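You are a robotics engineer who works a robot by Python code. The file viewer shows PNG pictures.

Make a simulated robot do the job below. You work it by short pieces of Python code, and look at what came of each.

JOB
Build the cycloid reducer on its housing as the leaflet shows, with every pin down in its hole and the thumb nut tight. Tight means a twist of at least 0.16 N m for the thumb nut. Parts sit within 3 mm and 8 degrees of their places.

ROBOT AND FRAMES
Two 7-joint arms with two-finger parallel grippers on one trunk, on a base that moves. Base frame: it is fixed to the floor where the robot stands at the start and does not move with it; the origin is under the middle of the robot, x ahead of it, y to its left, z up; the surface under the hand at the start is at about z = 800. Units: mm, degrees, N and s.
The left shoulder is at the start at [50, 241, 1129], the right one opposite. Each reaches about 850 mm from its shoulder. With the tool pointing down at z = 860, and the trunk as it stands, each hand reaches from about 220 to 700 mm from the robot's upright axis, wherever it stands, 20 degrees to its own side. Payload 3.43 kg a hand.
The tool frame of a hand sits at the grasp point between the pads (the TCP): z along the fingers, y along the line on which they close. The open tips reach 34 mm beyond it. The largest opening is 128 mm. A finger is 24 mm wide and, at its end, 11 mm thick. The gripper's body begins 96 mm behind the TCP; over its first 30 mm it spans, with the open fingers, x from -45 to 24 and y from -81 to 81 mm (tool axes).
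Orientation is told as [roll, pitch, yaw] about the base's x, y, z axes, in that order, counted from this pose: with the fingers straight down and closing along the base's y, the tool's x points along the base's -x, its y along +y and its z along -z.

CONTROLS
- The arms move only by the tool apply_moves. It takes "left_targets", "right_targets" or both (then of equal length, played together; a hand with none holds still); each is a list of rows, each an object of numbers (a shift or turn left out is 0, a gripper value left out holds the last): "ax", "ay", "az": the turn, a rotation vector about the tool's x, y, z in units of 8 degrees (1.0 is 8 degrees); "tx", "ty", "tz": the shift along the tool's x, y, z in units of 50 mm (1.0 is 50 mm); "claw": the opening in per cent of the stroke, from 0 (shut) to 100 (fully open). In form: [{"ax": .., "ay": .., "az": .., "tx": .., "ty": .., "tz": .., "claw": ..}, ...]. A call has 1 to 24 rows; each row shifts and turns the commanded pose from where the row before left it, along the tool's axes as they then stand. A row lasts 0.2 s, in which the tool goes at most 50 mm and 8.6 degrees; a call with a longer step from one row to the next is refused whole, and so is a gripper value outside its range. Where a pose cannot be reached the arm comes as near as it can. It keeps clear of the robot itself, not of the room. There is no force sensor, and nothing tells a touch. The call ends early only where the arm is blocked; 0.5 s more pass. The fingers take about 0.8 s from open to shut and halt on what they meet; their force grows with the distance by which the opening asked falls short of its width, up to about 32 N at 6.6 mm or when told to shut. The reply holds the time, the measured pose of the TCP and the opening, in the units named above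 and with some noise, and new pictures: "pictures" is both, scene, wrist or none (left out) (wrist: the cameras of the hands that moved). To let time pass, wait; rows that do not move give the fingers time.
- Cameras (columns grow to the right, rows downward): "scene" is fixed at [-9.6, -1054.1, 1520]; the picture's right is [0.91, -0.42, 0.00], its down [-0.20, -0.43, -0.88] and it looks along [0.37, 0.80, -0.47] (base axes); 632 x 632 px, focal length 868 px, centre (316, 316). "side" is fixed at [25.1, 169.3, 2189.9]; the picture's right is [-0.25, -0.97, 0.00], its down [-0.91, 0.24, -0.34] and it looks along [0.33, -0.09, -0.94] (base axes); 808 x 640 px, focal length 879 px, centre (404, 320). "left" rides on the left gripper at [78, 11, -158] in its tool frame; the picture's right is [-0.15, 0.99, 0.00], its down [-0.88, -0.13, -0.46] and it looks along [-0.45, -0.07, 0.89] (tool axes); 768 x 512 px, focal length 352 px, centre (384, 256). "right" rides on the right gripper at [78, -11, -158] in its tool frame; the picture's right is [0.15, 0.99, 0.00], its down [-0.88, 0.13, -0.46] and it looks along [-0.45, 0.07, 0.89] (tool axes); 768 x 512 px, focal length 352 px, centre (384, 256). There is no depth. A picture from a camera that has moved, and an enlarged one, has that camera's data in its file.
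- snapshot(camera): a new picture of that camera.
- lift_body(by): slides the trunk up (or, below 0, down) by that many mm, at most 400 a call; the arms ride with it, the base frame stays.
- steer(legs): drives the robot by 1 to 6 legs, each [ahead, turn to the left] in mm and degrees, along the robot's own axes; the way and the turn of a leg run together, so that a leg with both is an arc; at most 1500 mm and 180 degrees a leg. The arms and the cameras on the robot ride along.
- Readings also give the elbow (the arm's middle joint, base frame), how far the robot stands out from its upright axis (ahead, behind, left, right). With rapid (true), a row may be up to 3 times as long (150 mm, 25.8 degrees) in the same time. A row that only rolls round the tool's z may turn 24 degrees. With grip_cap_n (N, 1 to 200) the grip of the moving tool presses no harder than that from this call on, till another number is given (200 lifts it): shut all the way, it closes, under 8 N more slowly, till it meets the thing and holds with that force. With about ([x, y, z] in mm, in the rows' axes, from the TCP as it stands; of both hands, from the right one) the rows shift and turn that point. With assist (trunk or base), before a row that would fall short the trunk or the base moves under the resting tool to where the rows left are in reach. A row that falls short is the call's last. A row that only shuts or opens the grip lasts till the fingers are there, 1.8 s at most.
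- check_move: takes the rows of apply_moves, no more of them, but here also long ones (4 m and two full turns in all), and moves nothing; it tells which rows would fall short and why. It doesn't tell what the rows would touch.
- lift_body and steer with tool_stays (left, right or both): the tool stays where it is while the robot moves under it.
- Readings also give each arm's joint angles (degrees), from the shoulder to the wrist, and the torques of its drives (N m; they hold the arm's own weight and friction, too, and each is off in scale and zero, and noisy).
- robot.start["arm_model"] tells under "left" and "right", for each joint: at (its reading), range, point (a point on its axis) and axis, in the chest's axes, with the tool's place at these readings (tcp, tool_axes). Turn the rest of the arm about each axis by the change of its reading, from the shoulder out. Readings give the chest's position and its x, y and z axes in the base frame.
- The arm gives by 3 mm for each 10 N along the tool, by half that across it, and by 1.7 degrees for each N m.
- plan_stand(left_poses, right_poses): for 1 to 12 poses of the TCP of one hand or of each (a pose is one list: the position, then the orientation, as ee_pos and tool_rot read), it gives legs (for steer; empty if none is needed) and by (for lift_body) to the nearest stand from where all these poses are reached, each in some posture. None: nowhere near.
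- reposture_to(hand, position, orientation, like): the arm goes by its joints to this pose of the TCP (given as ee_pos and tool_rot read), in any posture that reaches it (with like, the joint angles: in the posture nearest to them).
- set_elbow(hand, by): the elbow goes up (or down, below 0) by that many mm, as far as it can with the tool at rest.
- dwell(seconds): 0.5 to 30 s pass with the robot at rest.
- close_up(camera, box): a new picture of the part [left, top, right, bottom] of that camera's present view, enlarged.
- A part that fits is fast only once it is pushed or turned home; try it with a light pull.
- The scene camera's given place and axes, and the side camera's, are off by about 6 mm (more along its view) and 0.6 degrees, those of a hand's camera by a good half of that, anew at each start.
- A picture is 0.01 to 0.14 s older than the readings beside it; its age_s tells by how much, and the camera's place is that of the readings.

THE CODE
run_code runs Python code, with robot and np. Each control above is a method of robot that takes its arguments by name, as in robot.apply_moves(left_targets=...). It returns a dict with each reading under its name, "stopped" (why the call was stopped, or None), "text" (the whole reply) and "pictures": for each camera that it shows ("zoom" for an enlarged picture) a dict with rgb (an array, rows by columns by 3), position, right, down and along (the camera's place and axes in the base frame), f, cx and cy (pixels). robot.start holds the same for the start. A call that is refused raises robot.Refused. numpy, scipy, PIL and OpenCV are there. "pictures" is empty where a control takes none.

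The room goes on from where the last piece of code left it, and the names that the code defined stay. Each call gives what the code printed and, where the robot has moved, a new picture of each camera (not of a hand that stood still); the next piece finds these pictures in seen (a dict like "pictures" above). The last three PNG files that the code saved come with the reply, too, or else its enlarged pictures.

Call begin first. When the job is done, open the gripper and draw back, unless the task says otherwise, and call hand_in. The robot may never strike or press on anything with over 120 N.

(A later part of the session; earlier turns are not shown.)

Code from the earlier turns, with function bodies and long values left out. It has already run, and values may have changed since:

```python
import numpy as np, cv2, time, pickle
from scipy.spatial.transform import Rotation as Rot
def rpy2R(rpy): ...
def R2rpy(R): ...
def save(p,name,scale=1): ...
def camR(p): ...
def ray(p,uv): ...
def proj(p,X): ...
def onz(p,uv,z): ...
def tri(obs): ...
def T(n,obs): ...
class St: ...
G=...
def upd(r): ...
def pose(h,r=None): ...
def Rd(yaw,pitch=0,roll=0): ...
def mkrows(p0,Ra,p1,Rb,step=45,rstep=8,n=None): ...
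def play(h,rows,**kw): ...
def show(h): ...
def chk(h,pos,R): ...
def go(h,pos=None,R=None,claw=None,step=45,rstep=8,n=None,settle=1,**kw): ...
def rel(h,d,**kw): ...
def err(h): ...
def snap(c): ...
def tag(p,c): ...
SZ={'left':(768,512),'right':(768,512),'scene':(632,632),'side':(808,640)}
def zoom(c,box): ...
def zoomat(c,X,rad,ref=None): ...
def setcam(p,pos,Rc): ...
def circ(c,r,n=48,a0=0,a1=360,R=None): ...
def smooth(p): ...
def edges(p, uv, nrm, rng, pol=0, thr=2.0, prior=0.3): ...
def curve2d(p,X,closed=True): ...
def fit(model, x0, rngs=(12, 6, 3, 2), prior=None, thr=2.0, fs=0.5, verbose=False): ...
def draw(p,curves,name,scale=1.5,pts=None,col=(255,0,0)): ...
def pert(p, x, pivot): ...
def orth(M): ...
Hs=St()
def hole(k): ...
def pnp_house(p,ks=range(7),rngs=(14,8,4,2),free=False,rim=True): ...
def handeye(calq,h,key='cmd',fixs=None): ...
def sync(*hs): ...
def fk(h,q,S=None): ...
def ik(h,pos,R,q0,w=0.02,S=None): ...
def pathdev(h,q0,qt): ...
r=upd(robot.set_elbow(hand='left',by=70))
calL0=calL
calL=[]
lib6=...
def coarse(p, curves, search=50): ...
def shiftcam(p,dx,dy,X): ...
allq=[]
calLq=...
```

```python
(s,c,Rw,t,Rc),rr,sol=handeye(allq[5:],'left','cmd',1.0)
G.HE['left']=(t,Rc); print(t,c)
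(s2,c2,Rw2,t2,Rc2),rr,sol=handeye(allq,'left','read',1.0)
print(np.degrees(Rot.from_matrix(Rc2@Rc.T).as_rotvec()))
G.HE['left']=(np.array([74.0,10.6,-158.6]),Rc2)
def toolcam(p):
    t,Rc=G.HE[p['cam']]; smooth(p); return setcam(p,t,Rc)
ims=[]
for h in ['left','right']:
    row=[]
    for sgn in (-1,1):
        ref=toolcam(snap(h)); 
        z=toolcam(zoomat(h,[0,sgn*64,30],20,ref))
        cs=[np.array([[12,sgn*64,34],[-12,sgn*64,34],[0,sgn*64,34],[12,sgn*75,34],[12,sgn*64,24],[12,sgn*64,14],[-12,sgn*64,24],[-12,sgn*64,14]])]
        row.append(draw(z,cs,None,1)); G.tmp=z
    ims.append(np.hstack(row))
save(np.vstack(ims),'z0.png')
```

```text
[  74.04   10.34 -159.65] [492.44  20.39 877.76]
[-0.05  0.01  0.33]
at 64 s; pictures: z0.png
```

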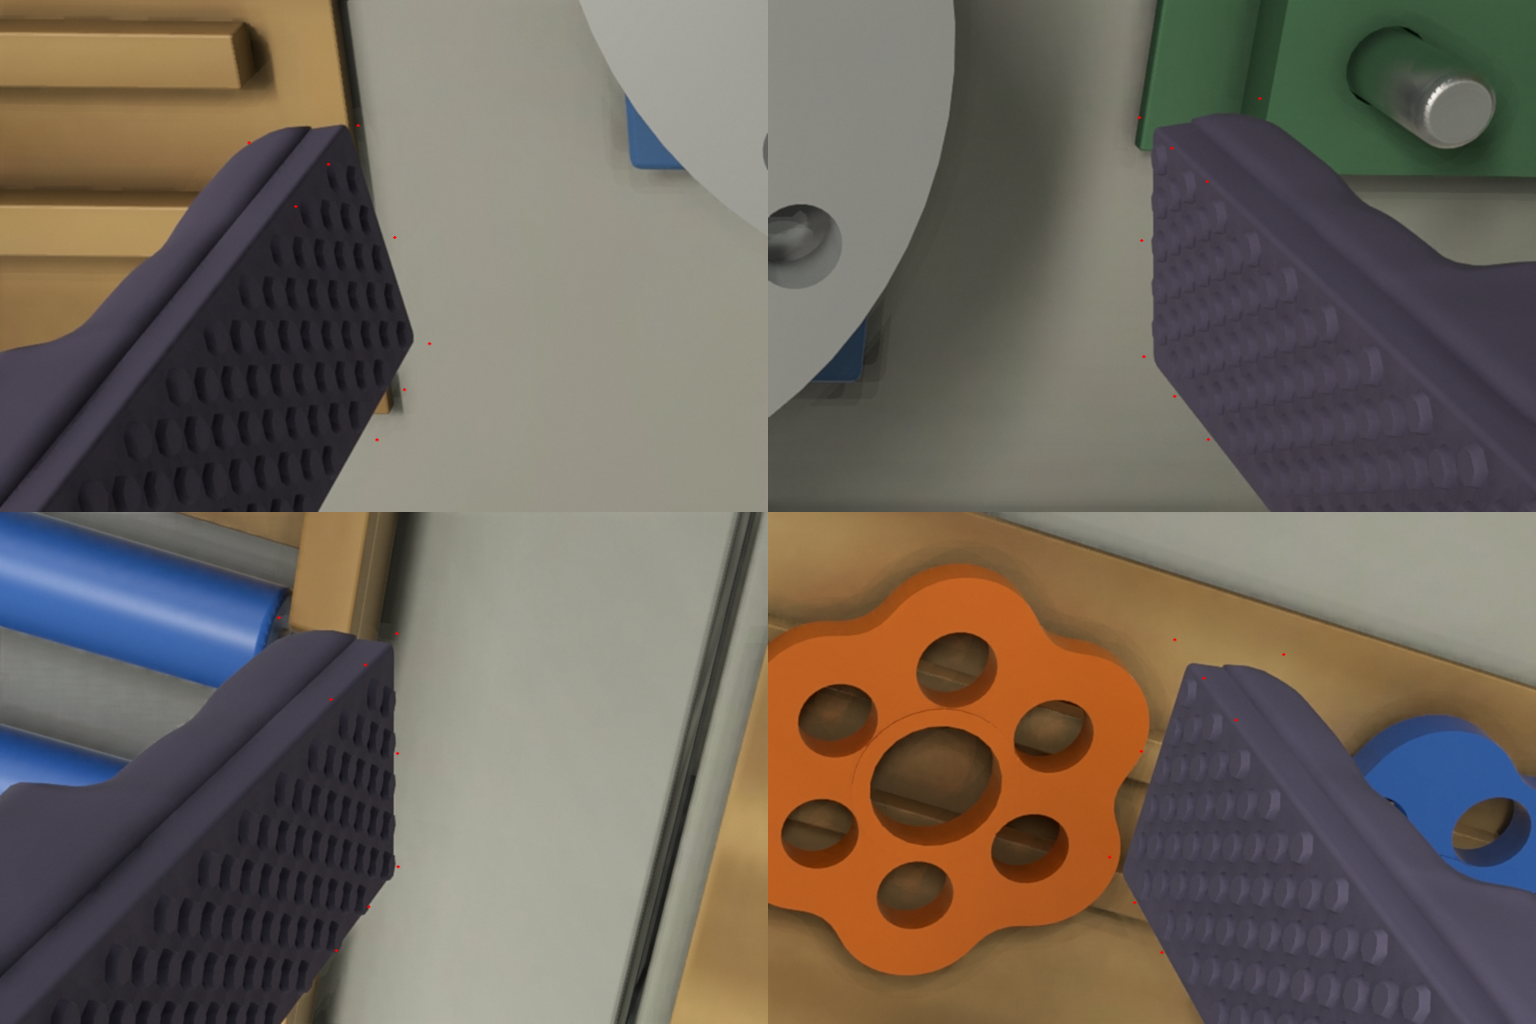

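```python
def claw(h,v,**kw):
    r=play(h,[{'claw':float(v)}],**kw); r=play(h,[{},{}]); return r[h+'_opening']
ims=[]; tipz={}
for h in ['left','right']:
    print(claw(h,15),err(h))
    ref=toolcam(snap(h)); z=toolcam(zoomat(h,[0,0,30],20,ref)); tipz[h]=z
    o=G.S[h+'_opening']/2
    cs=[np.array([[12,sgn*o,34],[-12,sgn*o,34],[0,sgn*o,34],[12,sgn*(o+11),34],[12,sgn*o,24],[12,sgn*o,14]]) for sgn in (-1,1)]
    draw(z,cs,h+'.png',1.5)
```

```text
18.8 (array([ 0.7,  0.9, -0.6]), array([-0.3,  0.1,  0. ]))
19.1 (array([ 0.7,  0.1, -1. ]), array([ 0.1, -0. , -0.1]))
at 68 s; pictures: scene, right, left, side, left.png, right.png
```

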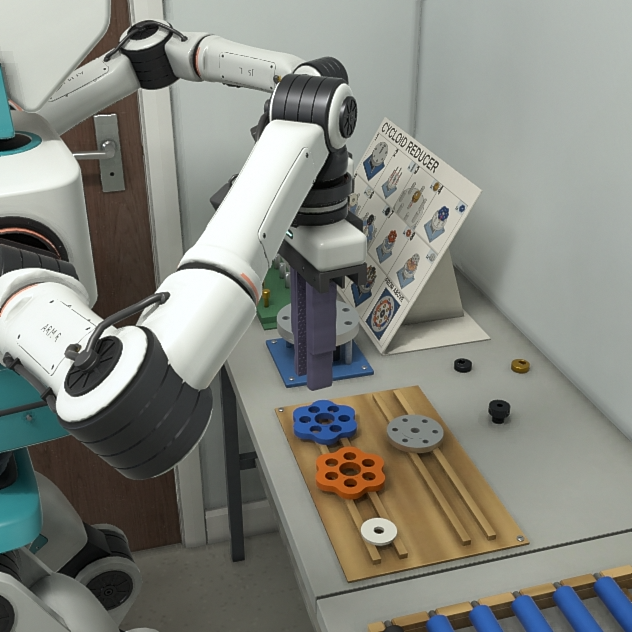

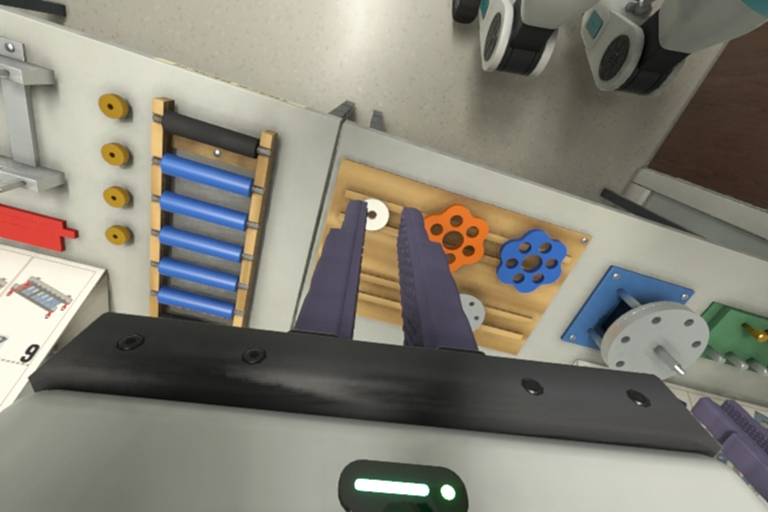

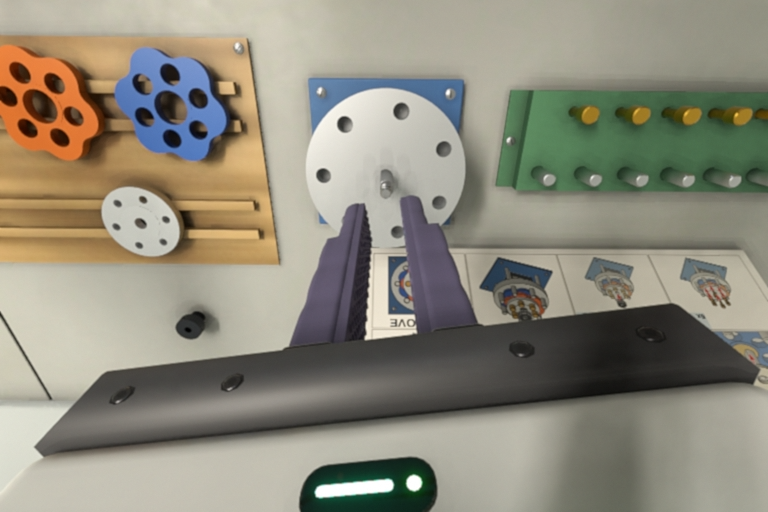

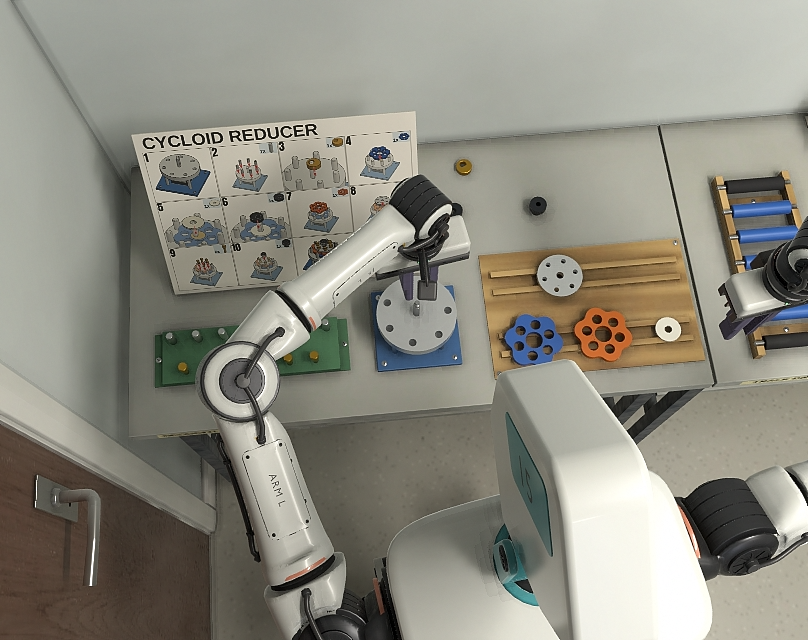

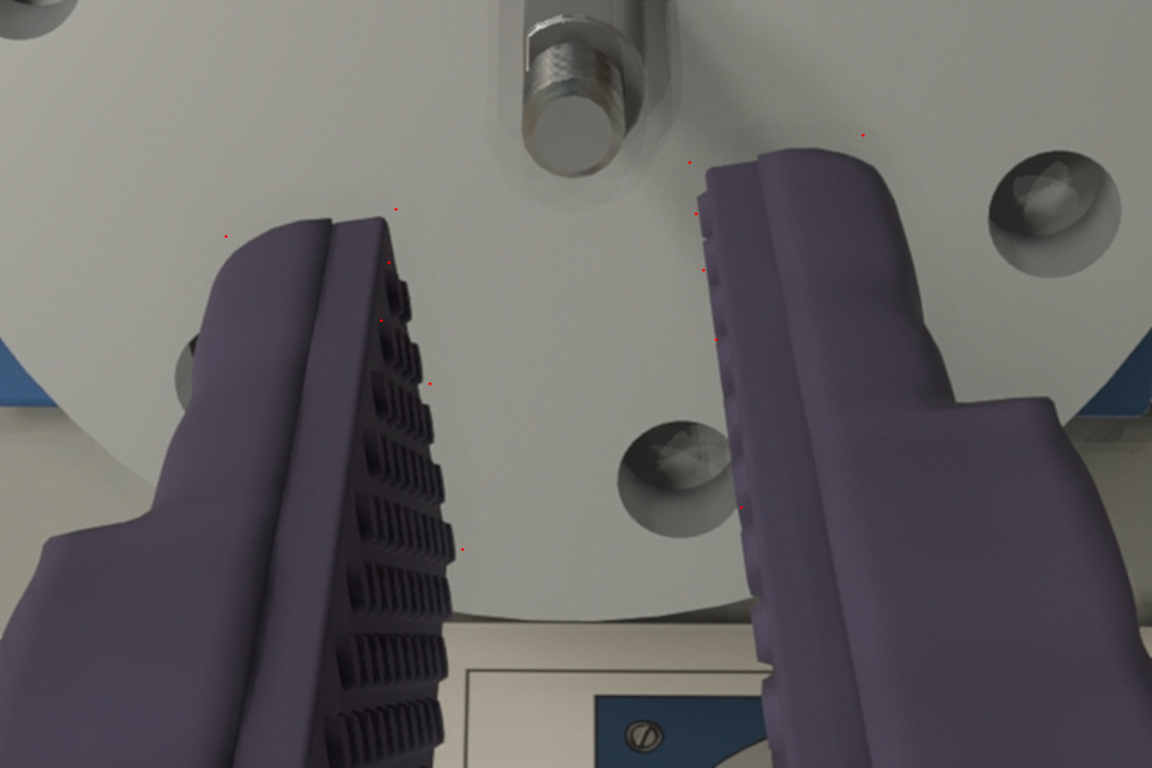

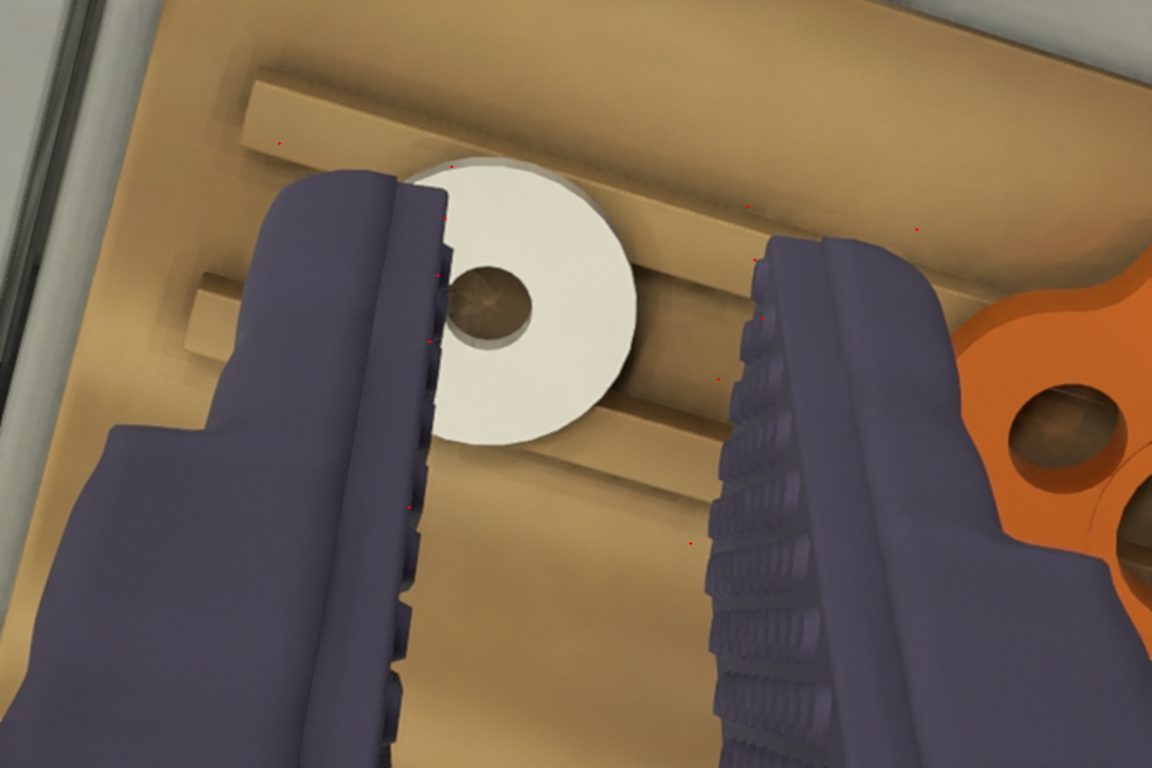

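```python
G.HE['left']=(np.array([74.0,10.35,-157.3]),G.HE['left'][1])
G.HE['right']=(np.array([77.5,-9.95,-160.0]),G.HE['right'][1])
G.off={'left':np.zeros(3),'right':np.zeros(3)}
lib7=r'''
def wc(p,off=None):
    h=p['cam']; t,Rc=G.HE[h]; smooth(p)
    Rt=p['read'][h][1]; pt=p['cmd'][h][0]+(G.off[h] if off is None else off)
    return setcam(p,pt+Rt@t,Rt@Rc)
def toolcam(p):
    t,Rc=G.HE[p['cam']]; smooth(p); return setcam(p,t,Rc)
def toolof(q):
    t,Rc=G.HE[q['cam']]; Rt=orth(camR(q))@Rc.T
    return q['position']-Rt@t,Rt
def blank(h):
    W,H=SZ[h]; p=dict(rgb=None,f=351.9,cx=W/2,cy=H/2,_sm=None); return tag(p,h)
def wz(h,X,rad):
    return wc(zoomat(h,X,rad,wc(blank(h))))
def sil(p,c,r,z0,z1,n=16,ax=np.array([0,0,1.])):
    # the two outline lines of a cylinder through c along ax, from z0 to z1 along it
    v=p['position']-c; v=v-(v@ax)*ax; d=np.linalg.norm(v); u=v/d; w=np.cross(ax,u)
    ca=r/d; sa=np.sqrt(1-ca*ca); zs=np.linspace(z0,z1,n)[:,None]*ax
    return [c+r*(ca*u+s*sa*w)+zs for s in (-1,1)]
def claw(h,v,**kw):
    r=play(h,[{'claw':float(v)}],**kw); r=play(h,[{},{}]); return r[h+'_opening']
def W2C(h,X): return np.array(X,float)-G.off[h]
'''
open('lib7.py','w').write(lib7);exec(lib7)
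z=wz('left',Hs.c,76); q,x,info=pnp_house(z,ks=[1,2,3,4,5]); print(x,info['inl'])
G.off['left']=toolof(q)[0]-G.cmd['left'][0]; print(G.off)
claw('left',60)
views=[]
for pos in [(520,190,930),(535,290,930),(545,370,930)]:
    go('left',pos,Rd(-9),settle=2); show('left'); print(G.S['left_elbow'],G.S['stands out'])
    views.append(wz('left',[pos[0]-10,pos[1]+10,835],60))
for i,v in enumerate(views): save(v,f'z{i}.png',1.5)
```

```text
[2.18 0.01 1.08 0.11 0.08 0.26] 1.0
{'left': array([ 2.35, -0.24,  1.08]), 'right': array([0., 0., 0.])}
left t 70.8 pos [521.2, 189.7, 929.3] rot [-0.2, 0.3, -9.0] open 77.0 q [107.3, 33.6, -109.5, 84.9, -74.3, 82.0, -141.5] chest [0.0, -0.3, 1128.7]
[308.0, 396.8, 1200.8] [571.0, 280.0, 468.0, 610.0]
left t 71.9 pos [536.0, 290.2, 929.9] rot [-0.1, 0.2, -9.1] open 77.0 q [106.6, 43.6, -109.5, 80.5, -76.7, 84.5, -155.0] chest [0.1, -0.3, 1128.7]
[279.7, 443.5, 1189.8] [585.0, 280.0, 511.0, 610.0]
left t 72.9 pos [545.7, 371.0, 929.4] rot [-0.1, 0.2, -9.0] open 77.0 q [107.2, 48.5, -111.5, 72.7, -76.6, 85.6, -167.6] chest [0.0, -0.9, 1126.5]
[259.9, 463.2, 1185.7] [594.0, 280.0, 528.0, 610.0]
at 73 s; pictures: scene, left, side, z0.png, z1.png, z2.png
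```

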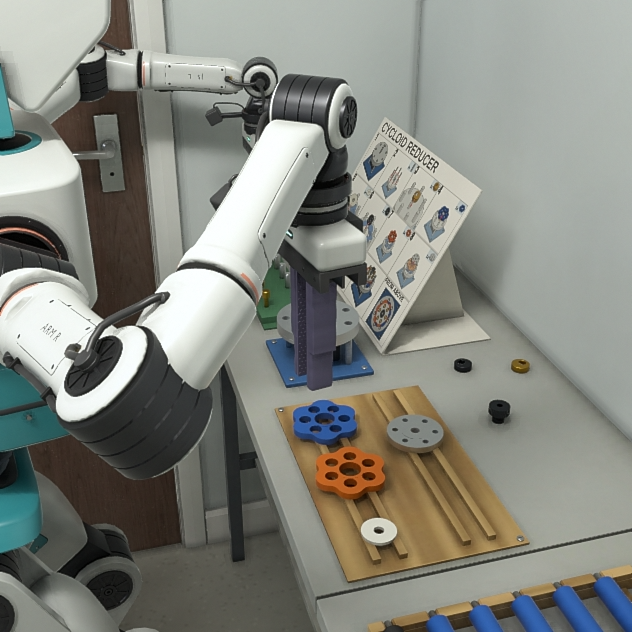

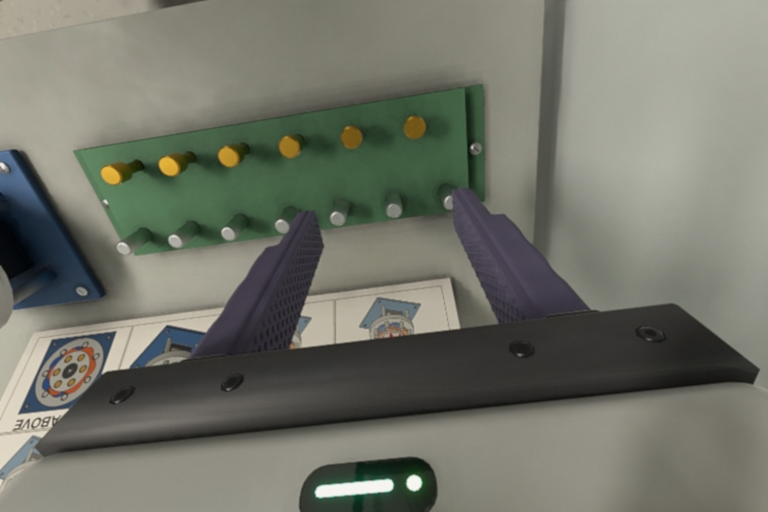

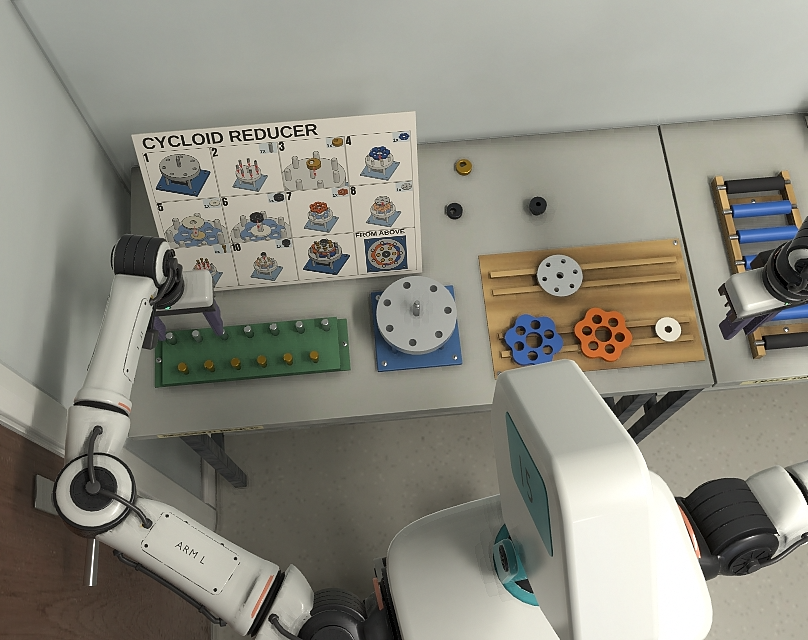

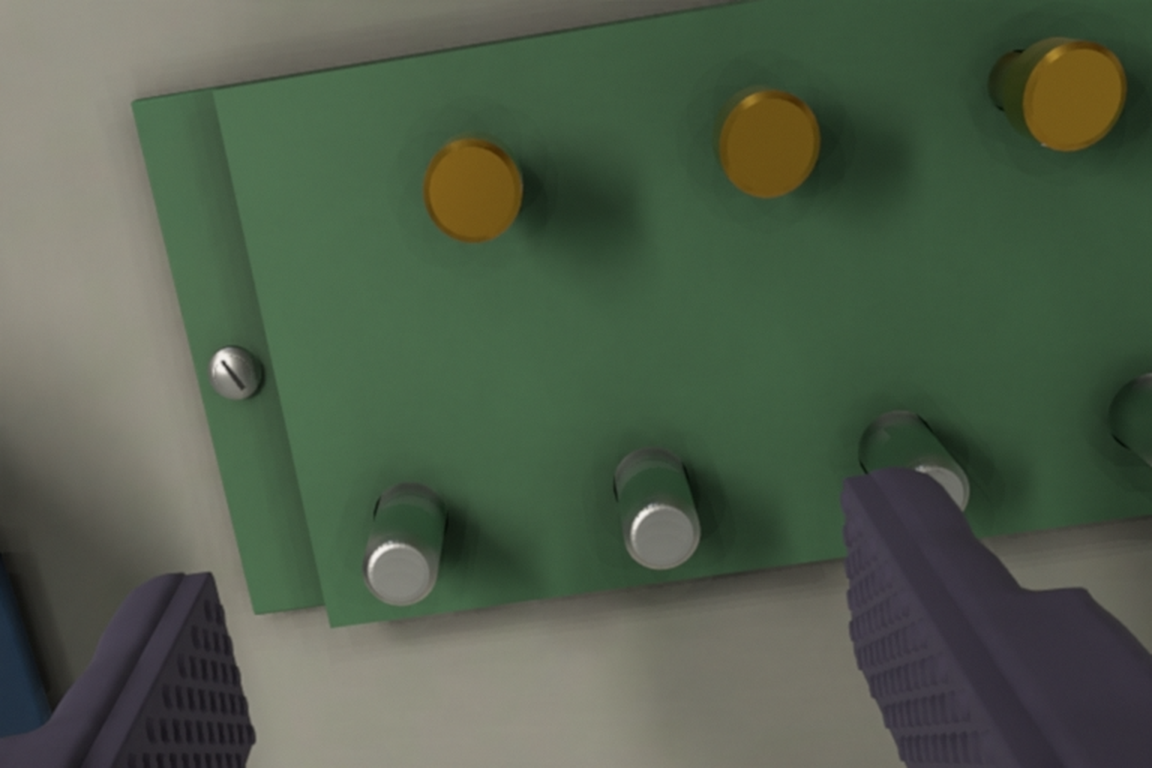

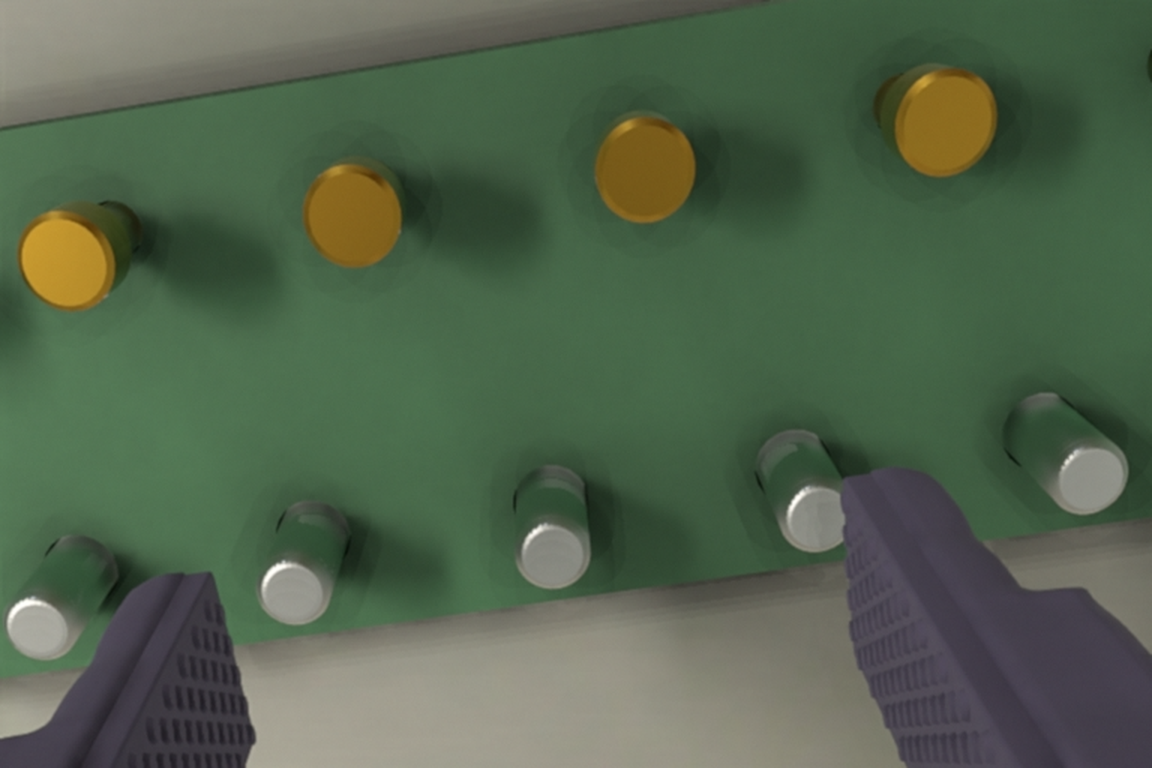

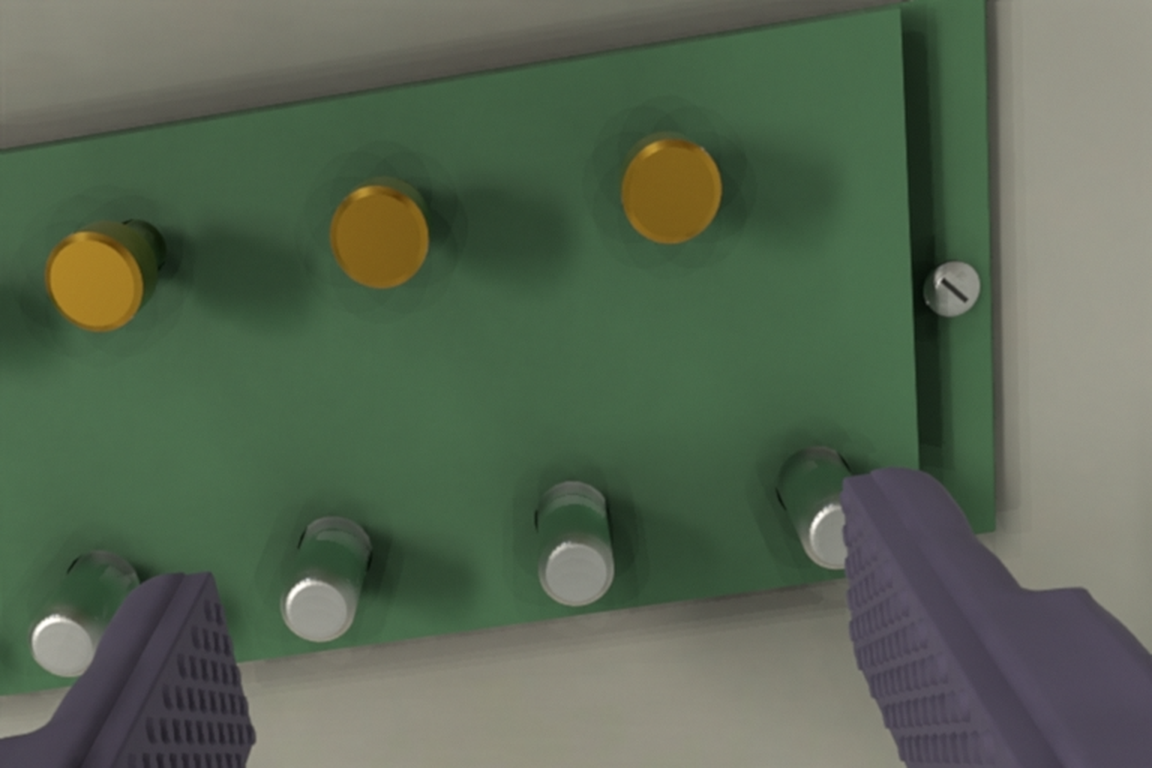

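```python
ob={'S1':[(0,663,536),(1,43,628)],'S3':[(1,553,555),(2,62,645)],'S5':[(1,1090,480),(2,576,572)],'G1':[(0,769,143),(1,67,261)],'G2':[(0,1074,95),(1,353,216)],'G3':[(1,645,169),(2,94,281)],'G4':[(1,945,122),(2,380,237)]}
for k,v in ob.items(): T(k,[(views[i],(a/1.5,b/1.5)) for i,a,b in v])
T('rack hole S3 front',[(views[1],(551/1.5,466/1.5)),(views[2],(103/1.5,551/1.5))])
T('rack hole S5 front',[(views[1],(1043/1.5,393/1.5)),(views[2],(571/1.5,482/1.5))])
# scene camera on the housing holes
go('right',[330,-330,1150],Rd(0)) if False else None
z=zoomat('side',Hs.c,70); s,dx,dy=coarse(z,[circ(hole(k),Hs.rh,20) for k in range(7)],60); q,x,info=pnp_house(shiftcam(z,dx,dy,Hs.c)); print(dx,dy,x,info['inl'],info['med'],q['position'])
G.FIX['side']=(q['position'],camR(q))
z=zoom('side',[150,300,360,400]); z=setcam(z,*G.FIX['side']); save(z,'z0.png',1.5); sidez=z
```

```text
S1 [534.46 206.22 843.48] [0.8 0.8]
S3 [547.   289.   845.84] [0.2 0.2]
S5 [561.9  371.41 844.59] [0.4 0.4]
G1 [483.22 236.26 846.81] [0.7 0.7]
G2 [490.42 277.64 847.05] [0.6 0.6]
G3 [496.6  318.95 847.53] [0.2 0.2]
G4 [503.96 360.24 846.88] [0.2 0.2]
rack hole S3 front [541.88 290.75 815.08] [0.2 0.2]
rack hole S5 front [555.61 373.23 816.61] [0.2 0.2]
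-26 20 [ 1.24 -0.05 -2.83 -0.11 -0.09 -0.44] 1.0 0.21865550573223427 [  28.46  167.47 2187.84]
at 73 s; pictures: z0.png
```

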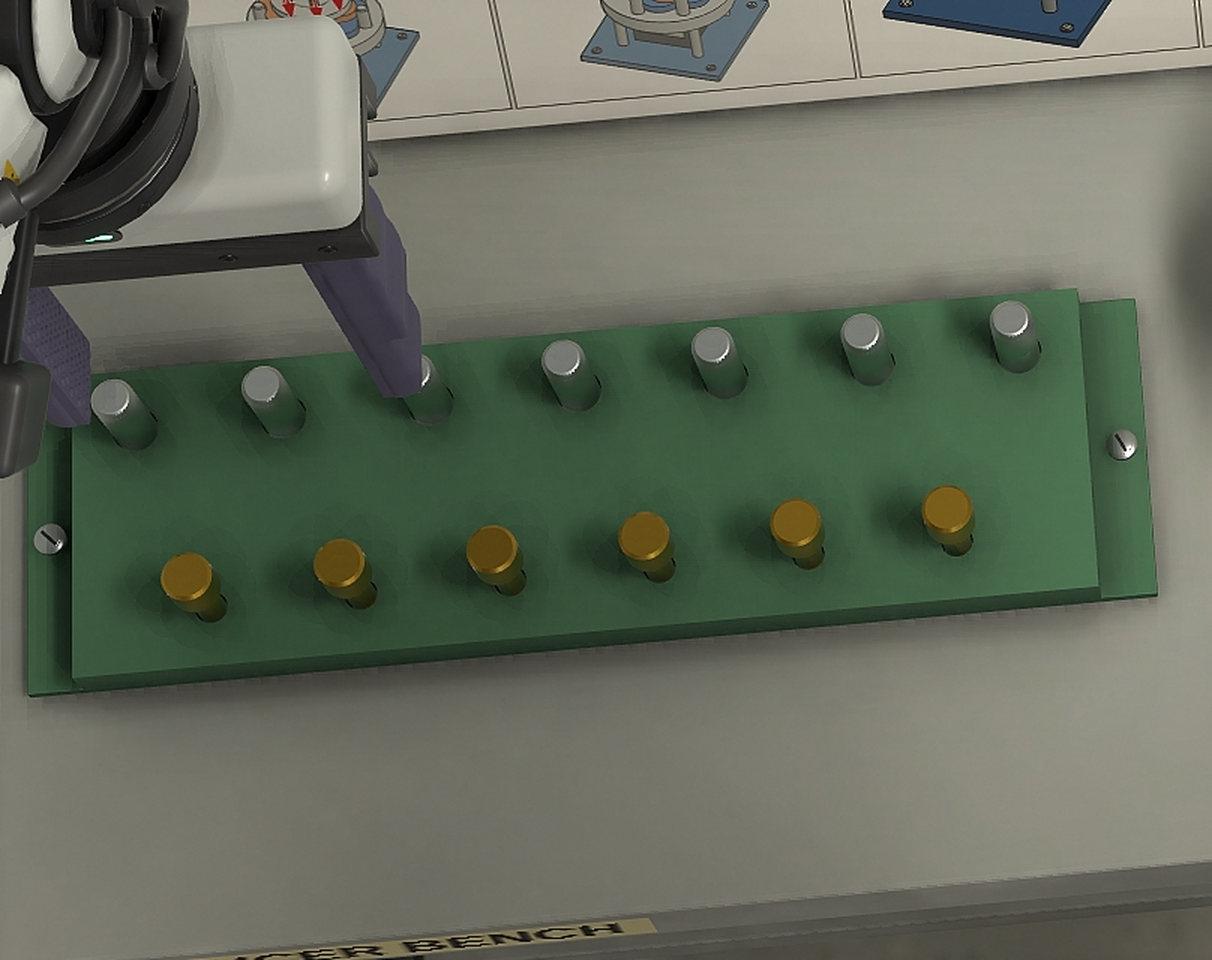

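```python
u=np.array([np.sin(np.radians(9.6)),np.cos(np.radians(9.6)),0])
SP=[np.array([547.4,289.0,844.6])+u*42*(i-3) for i in range(7)]
GP=[np.array([496.9,318.9,847.1])+u*42*(i-3) for i in range(6)]
def fitdisc(p,c,r,pol=-1,rngs=(10,6,3,2),a0=0,a1=360,freer=True):
    def model(x): return [(p,circ([x[0],x[1],c[2]],x[2] if freer else r,48,a0,a1),a1-a0>=360,pol)]
    x,info=fit(model,[c[0],c[1],r],rngs,prior=lambda x:[(x[2]-r)*0.05])
    return np.array([x[0],x[1],c[2]]),x[2],info
for vi,ks in [(0,[0,1]),(1,[1,2,3,5]),(2,[4,5])]:
    for k in ks:
        c,r_,info=fitdisc(views[vi],SP[k]-[0,0,1],5.75); print('S',vi,k,c-SP[k],round(r_,2),round(info['inl'],2))
for vi,ks in [(0,[0,1,2]),(1,[1,2,3,4]),(2,[3,4,5])]:
    for k in ks:
        c,r_,info=fitdisc(views[vi],GP[k]-[0,0,1],6.8,pol=0); print('G',vi,k,c-GP[k],round(r_,2),round(info['inl'],2))
print(chk('right',[330,-230,1170],Rd(20)))
go('right',[380,-280,1100],Rd(10)); show('right'); print(G.S['right_elbow'])
```

```text
S 0 0 [ 1.95 -0.25 -1.  ] 5.29 0.62
S 0 1 [ 2.12 -0.38 -1.  ] 5.32 0.62
S 1 1 [ 0.16 -0.69 -1.  ] 4.99 0.75
S 1 2 [ 0.57 -0.74 -1.  ] 5.2 0.69
S 1 3 [ 0.99 -0.42 -1.  ] 5.35 0.67
S 1 5 [ 0.97  0.44 -1.  ] 5.38 0.67
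S 2 4 [ 0.59 -0.98 -1.  ] 5.22 0.71
S 2 5 [ 0.86 -0.81 -1.  ] 5.3 0.67
G 0 0 [ 1.09  0.06 -1.  ] 7.01 1.0
G 0 1 [ 1.32  0.18 -1.  ] 7.04 1.0
G 0 2 [ 1.55  0.36 -1.  ] 7.05 1.0
G 1 1 [-0.08  0.26 -1.  ] 6.69 0.77
G 1 2 [ 0.05 -0.01 -1.  ] 7.01 1.0
G 1 3 [ 0.34  0.03 -1.  ] 7.04 1.0
G 1 4 [ 0.61  0.15 -1.  ] 7.04 1.0
G 2 3 [-0.11 -0.06 -1.  ] 6.74 0.71
G 2 4 [-0.02 -0.27 -1.  ] 7.05 1.0
G 2 5 [ 0.18 -0.12 -1.  ] 7.06 1.0
every row is in reach
right t 74.2 pos [378.6, -278.2, 1099.0] rot [-0.1, -0.1, 10.1] open 19.1 q [142.6, 56.0, -115.5, 107.9, -57.8, 100.4, -141.6] chest [0.0, -0.9, 1126.1]
[172.2, -490.0, 1271.7]
at 74 s; pictures: scene, right, side
```

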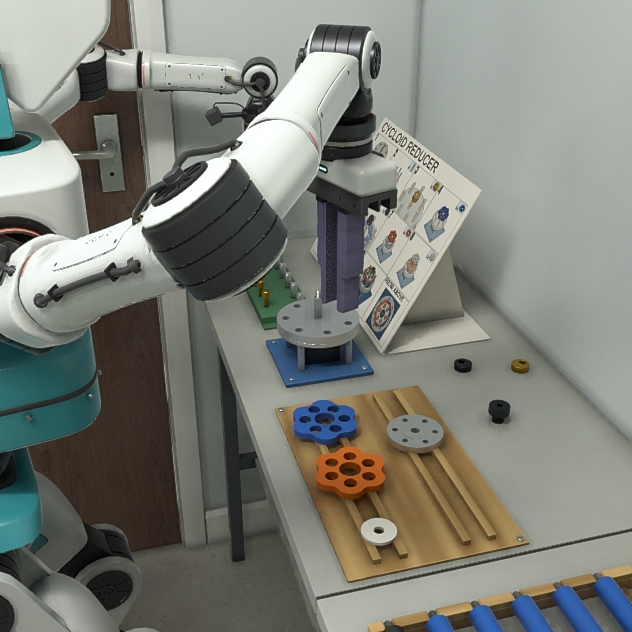

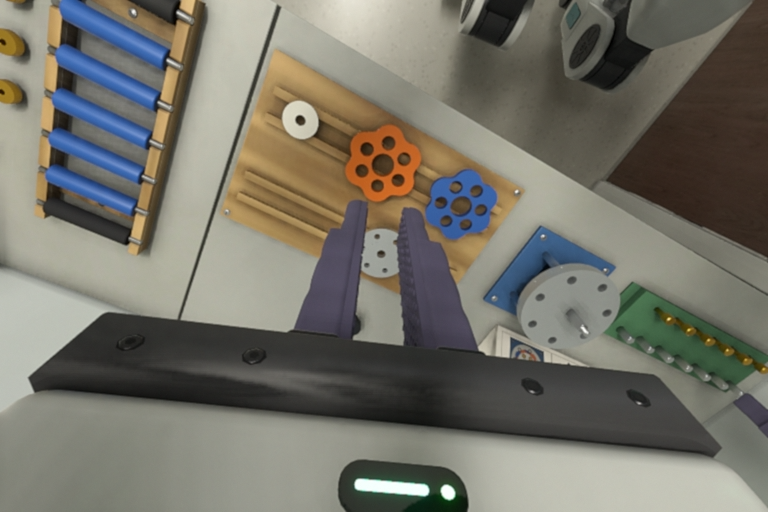

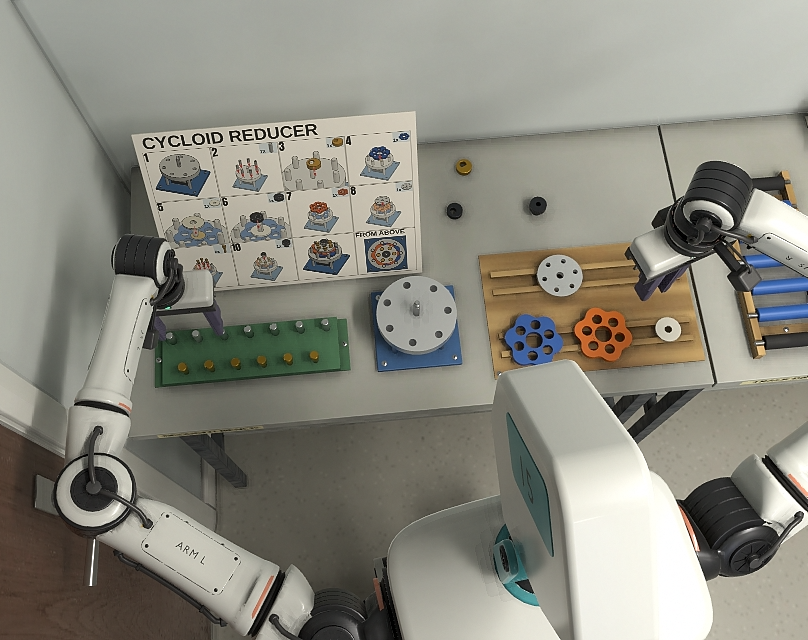

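```python
go('right',[470,-270,1110],Rd(10)); show('right'); print(G.S['right_elbow'])
z=zoomat('scene',Hs.c,70); s,dx,dy=coarse(z,[circ(hole(k),Hs.rh,20) for k in range(7)],60)
z2=shiftcam(z,dx,dy,Hs.c)
def model(x):
    q=pert(z2,x,Hs.c); return [(q,circ(hole(k),Hs.rh,40),True,1) for k in range(7)]
x,info=fit(model,np.zeros(6),(8,4,2),prior=lambda x:np.r_[x[:3]*0.03,x[3:]*0.3]); q=pert(z2,x,Hs.c)
print(dx,dy,x,info['inl'],info['med'],q['position'])
G.FIX['scene']=(q['position'],camR(q))
def fz(c,X,rad):
    W,H=SZ[c]; ref=setcam(dict(f={'scene':868.2,'side':879.2}[c],cx=W/2,cy=H/2),*G.FIX[c])
    z=zoomat(c,X,rad,ref); smooth(z); return setcam(z,*G.FIX[c])
claw('left',20)
go('left',W2C('left',[SP[0][0],SP[0][1]+30,930]),Rd(0))
go('left',W2C('left',[SP[0][0]+1.5,SP[0][1],892]),Rd(0),settle=2); show('left')
v=wz('left',SP[0],20); c,r_,info=fitdisc(v,SP[0]-[0,0,1]+[1.5,0,0],5.5); print(c,r_,info['inl'])
draw(v,[circ(c,r_,40)],'z0.png')
s=fz('scene',SP[0]+[0,60,0],80); draw(s,[circ(SP[k],5.7,20) for k in range(7)]+[circ(GP[k],7,20) for k in range(6)],'z1.png');
```

```text
right t 75.5 pos [469.7, -269.0, 1109.2] rot [0.0, 0.0, 10.1] open 19.1 q [134.2, 43.1, -115.0, 86.1, -59.7, 99.3, -151.5] chest [0.0, -1.0, 1126.7]
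[227.9, -438.3, 1287.6]
2 -30 [ 1.8   3.22 -2.46 -0.17  0.21 -0.45] 1.0 0.09619963016727326 [  -15.86 -1048.19  1515.59]
left t 79.1 pos [525.4, 166.2, 891.5] rot [0.3, 0.2, -0.1] open 25.9 q [103.6, 29.2, -111.0, 82.8, -76.2, 78.0, -130.4] chest [-0.3, 1.0, 1127.5]
[528.48 164.05 843.6 ] 5.377880221616799 0.5714285714285714
at 79 s; pictures: scene, right, left, side, z0.png, z1.png
```

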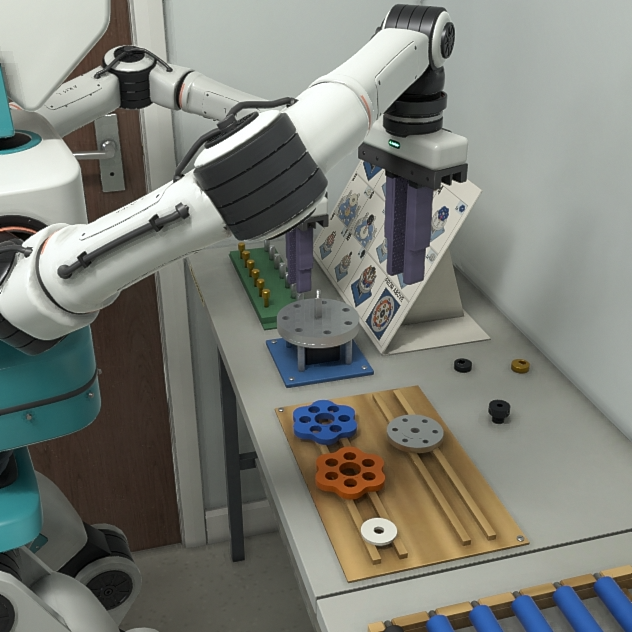

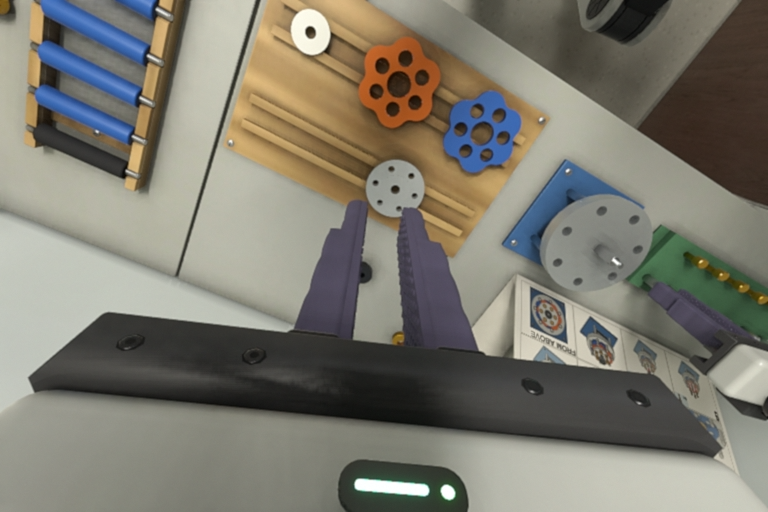

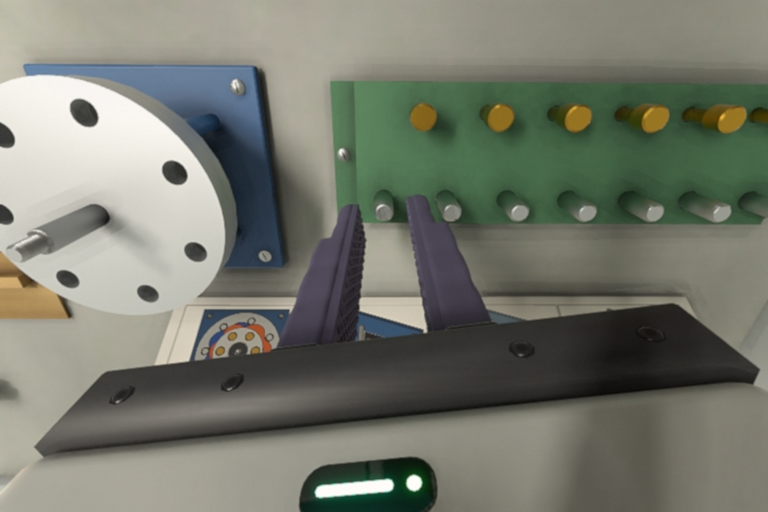

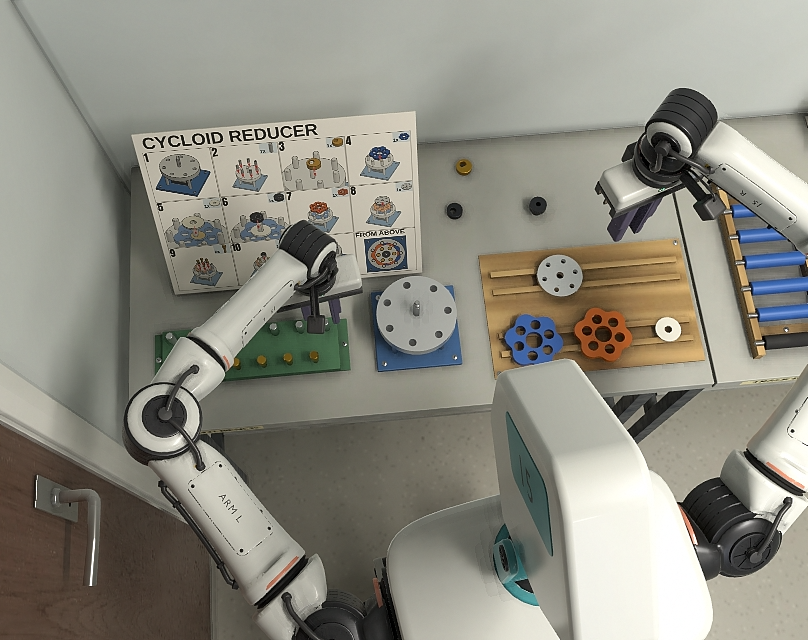

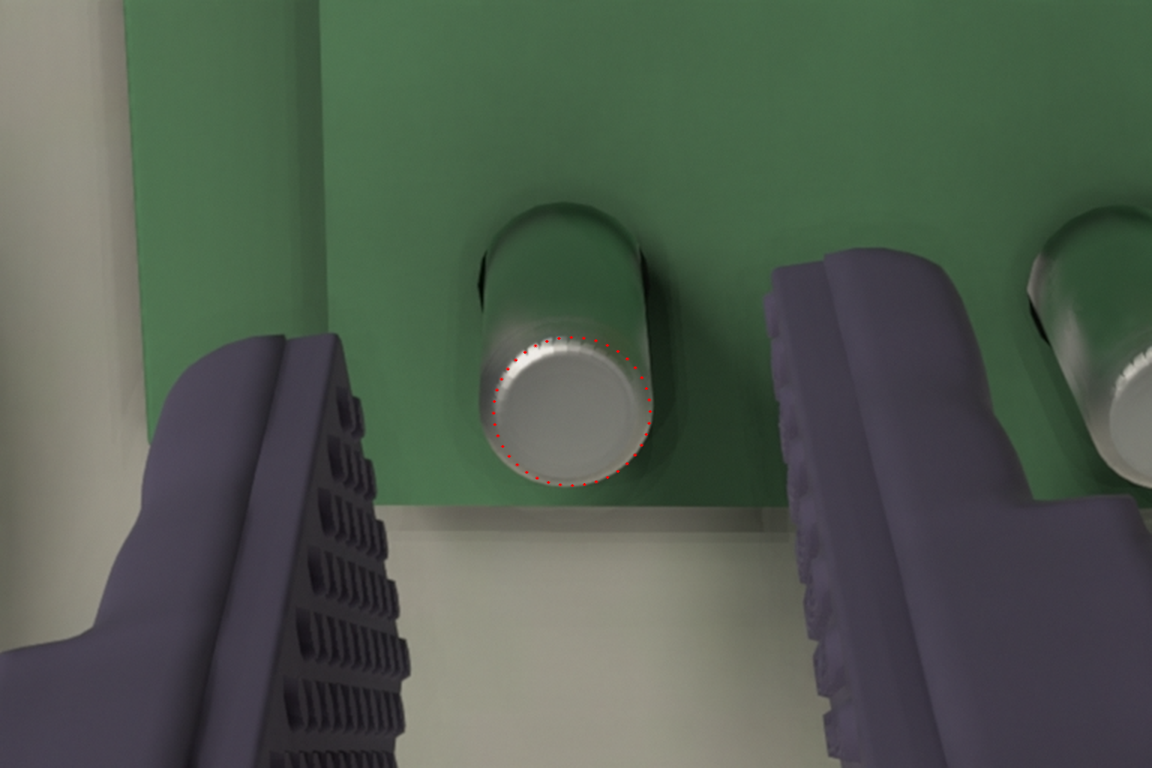

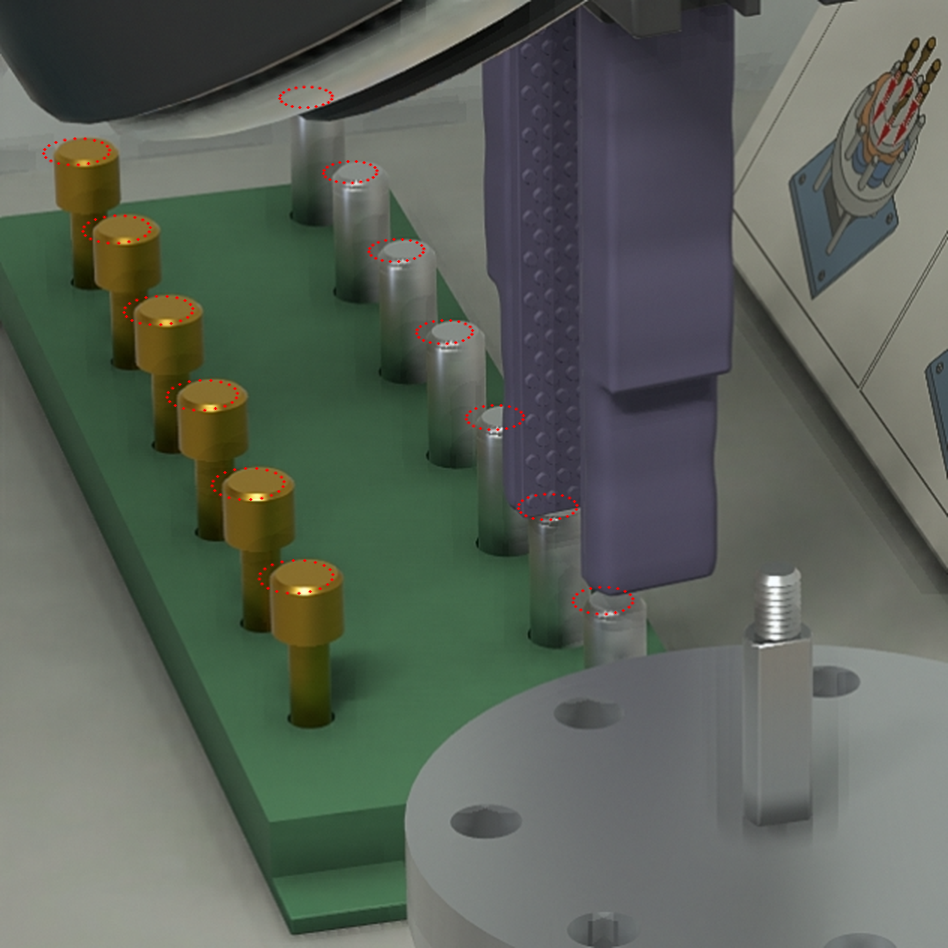

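```python
def pin_curves(p,top,r,ch=2.0,l0=14,l1=3):
    v=p['position']-top; a=np.degrees(np.arctan2(v[1],v[0]))+180
    return [circ(top-[0,0,ch],r,24,a-80,a+80)]+sil(p,top,r,-l0,-l1,12)
def fit_pin(p,top,r=5.9,ch=2.0,rngs=(14,8,4,2),freer=False):
    def model(x): return [(p,X,False,0) for X in pin_curves(p,np.array([x[0],x[1],top[2]]),x[2] if freer else r,ch)]
    x,info=fit(model,[top[0],top[1],r],rngs,prior=lambda x:[(x[2]-r)*0.05])
    return np.array([x[0],x[1],top[2]]),x[2],info
c,r_,info=fit_pin(v,SP[0]+[1.5,-.5,0],freer=True); print(c,r_,info['inl'],toolof(v)[0])
im1=draw(v,pin_curves(v,c,r_),None,1)
go('left',W2C('left',[c[0],c[1],863]),Rd(0),step=15,settle=2); show('left')
v=wz('left',c,20); c,r_,info=fit_pin(v,c,freer=True); print(c,r_,info['inl'],toolof(v)[0])
im2=draw(v,pin_curves(v,c,r_),None,1); save(np.hstack([im1,im2]),'z0.png')
```

```text
[528.25 163.69 844.6 ] 6.016112289640058 1.0 [527.89 164.76 892.  ]
left t 80.1 pos [527.2, 164.9, 861.9] rot [0.1, 0.1, -0.2] open 25.9 q [100.6, 28.8, -111.8, 82.4, -78.2, 75.2, -130.0] chest [-0.3, 0.9, 1127.5]
[528.27 163.45 844.6 ] 6.0248234369611255 1.0 [528.25 163.69 863.  ]
at 80 s; pictures: scene, left, side, z0.png
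```

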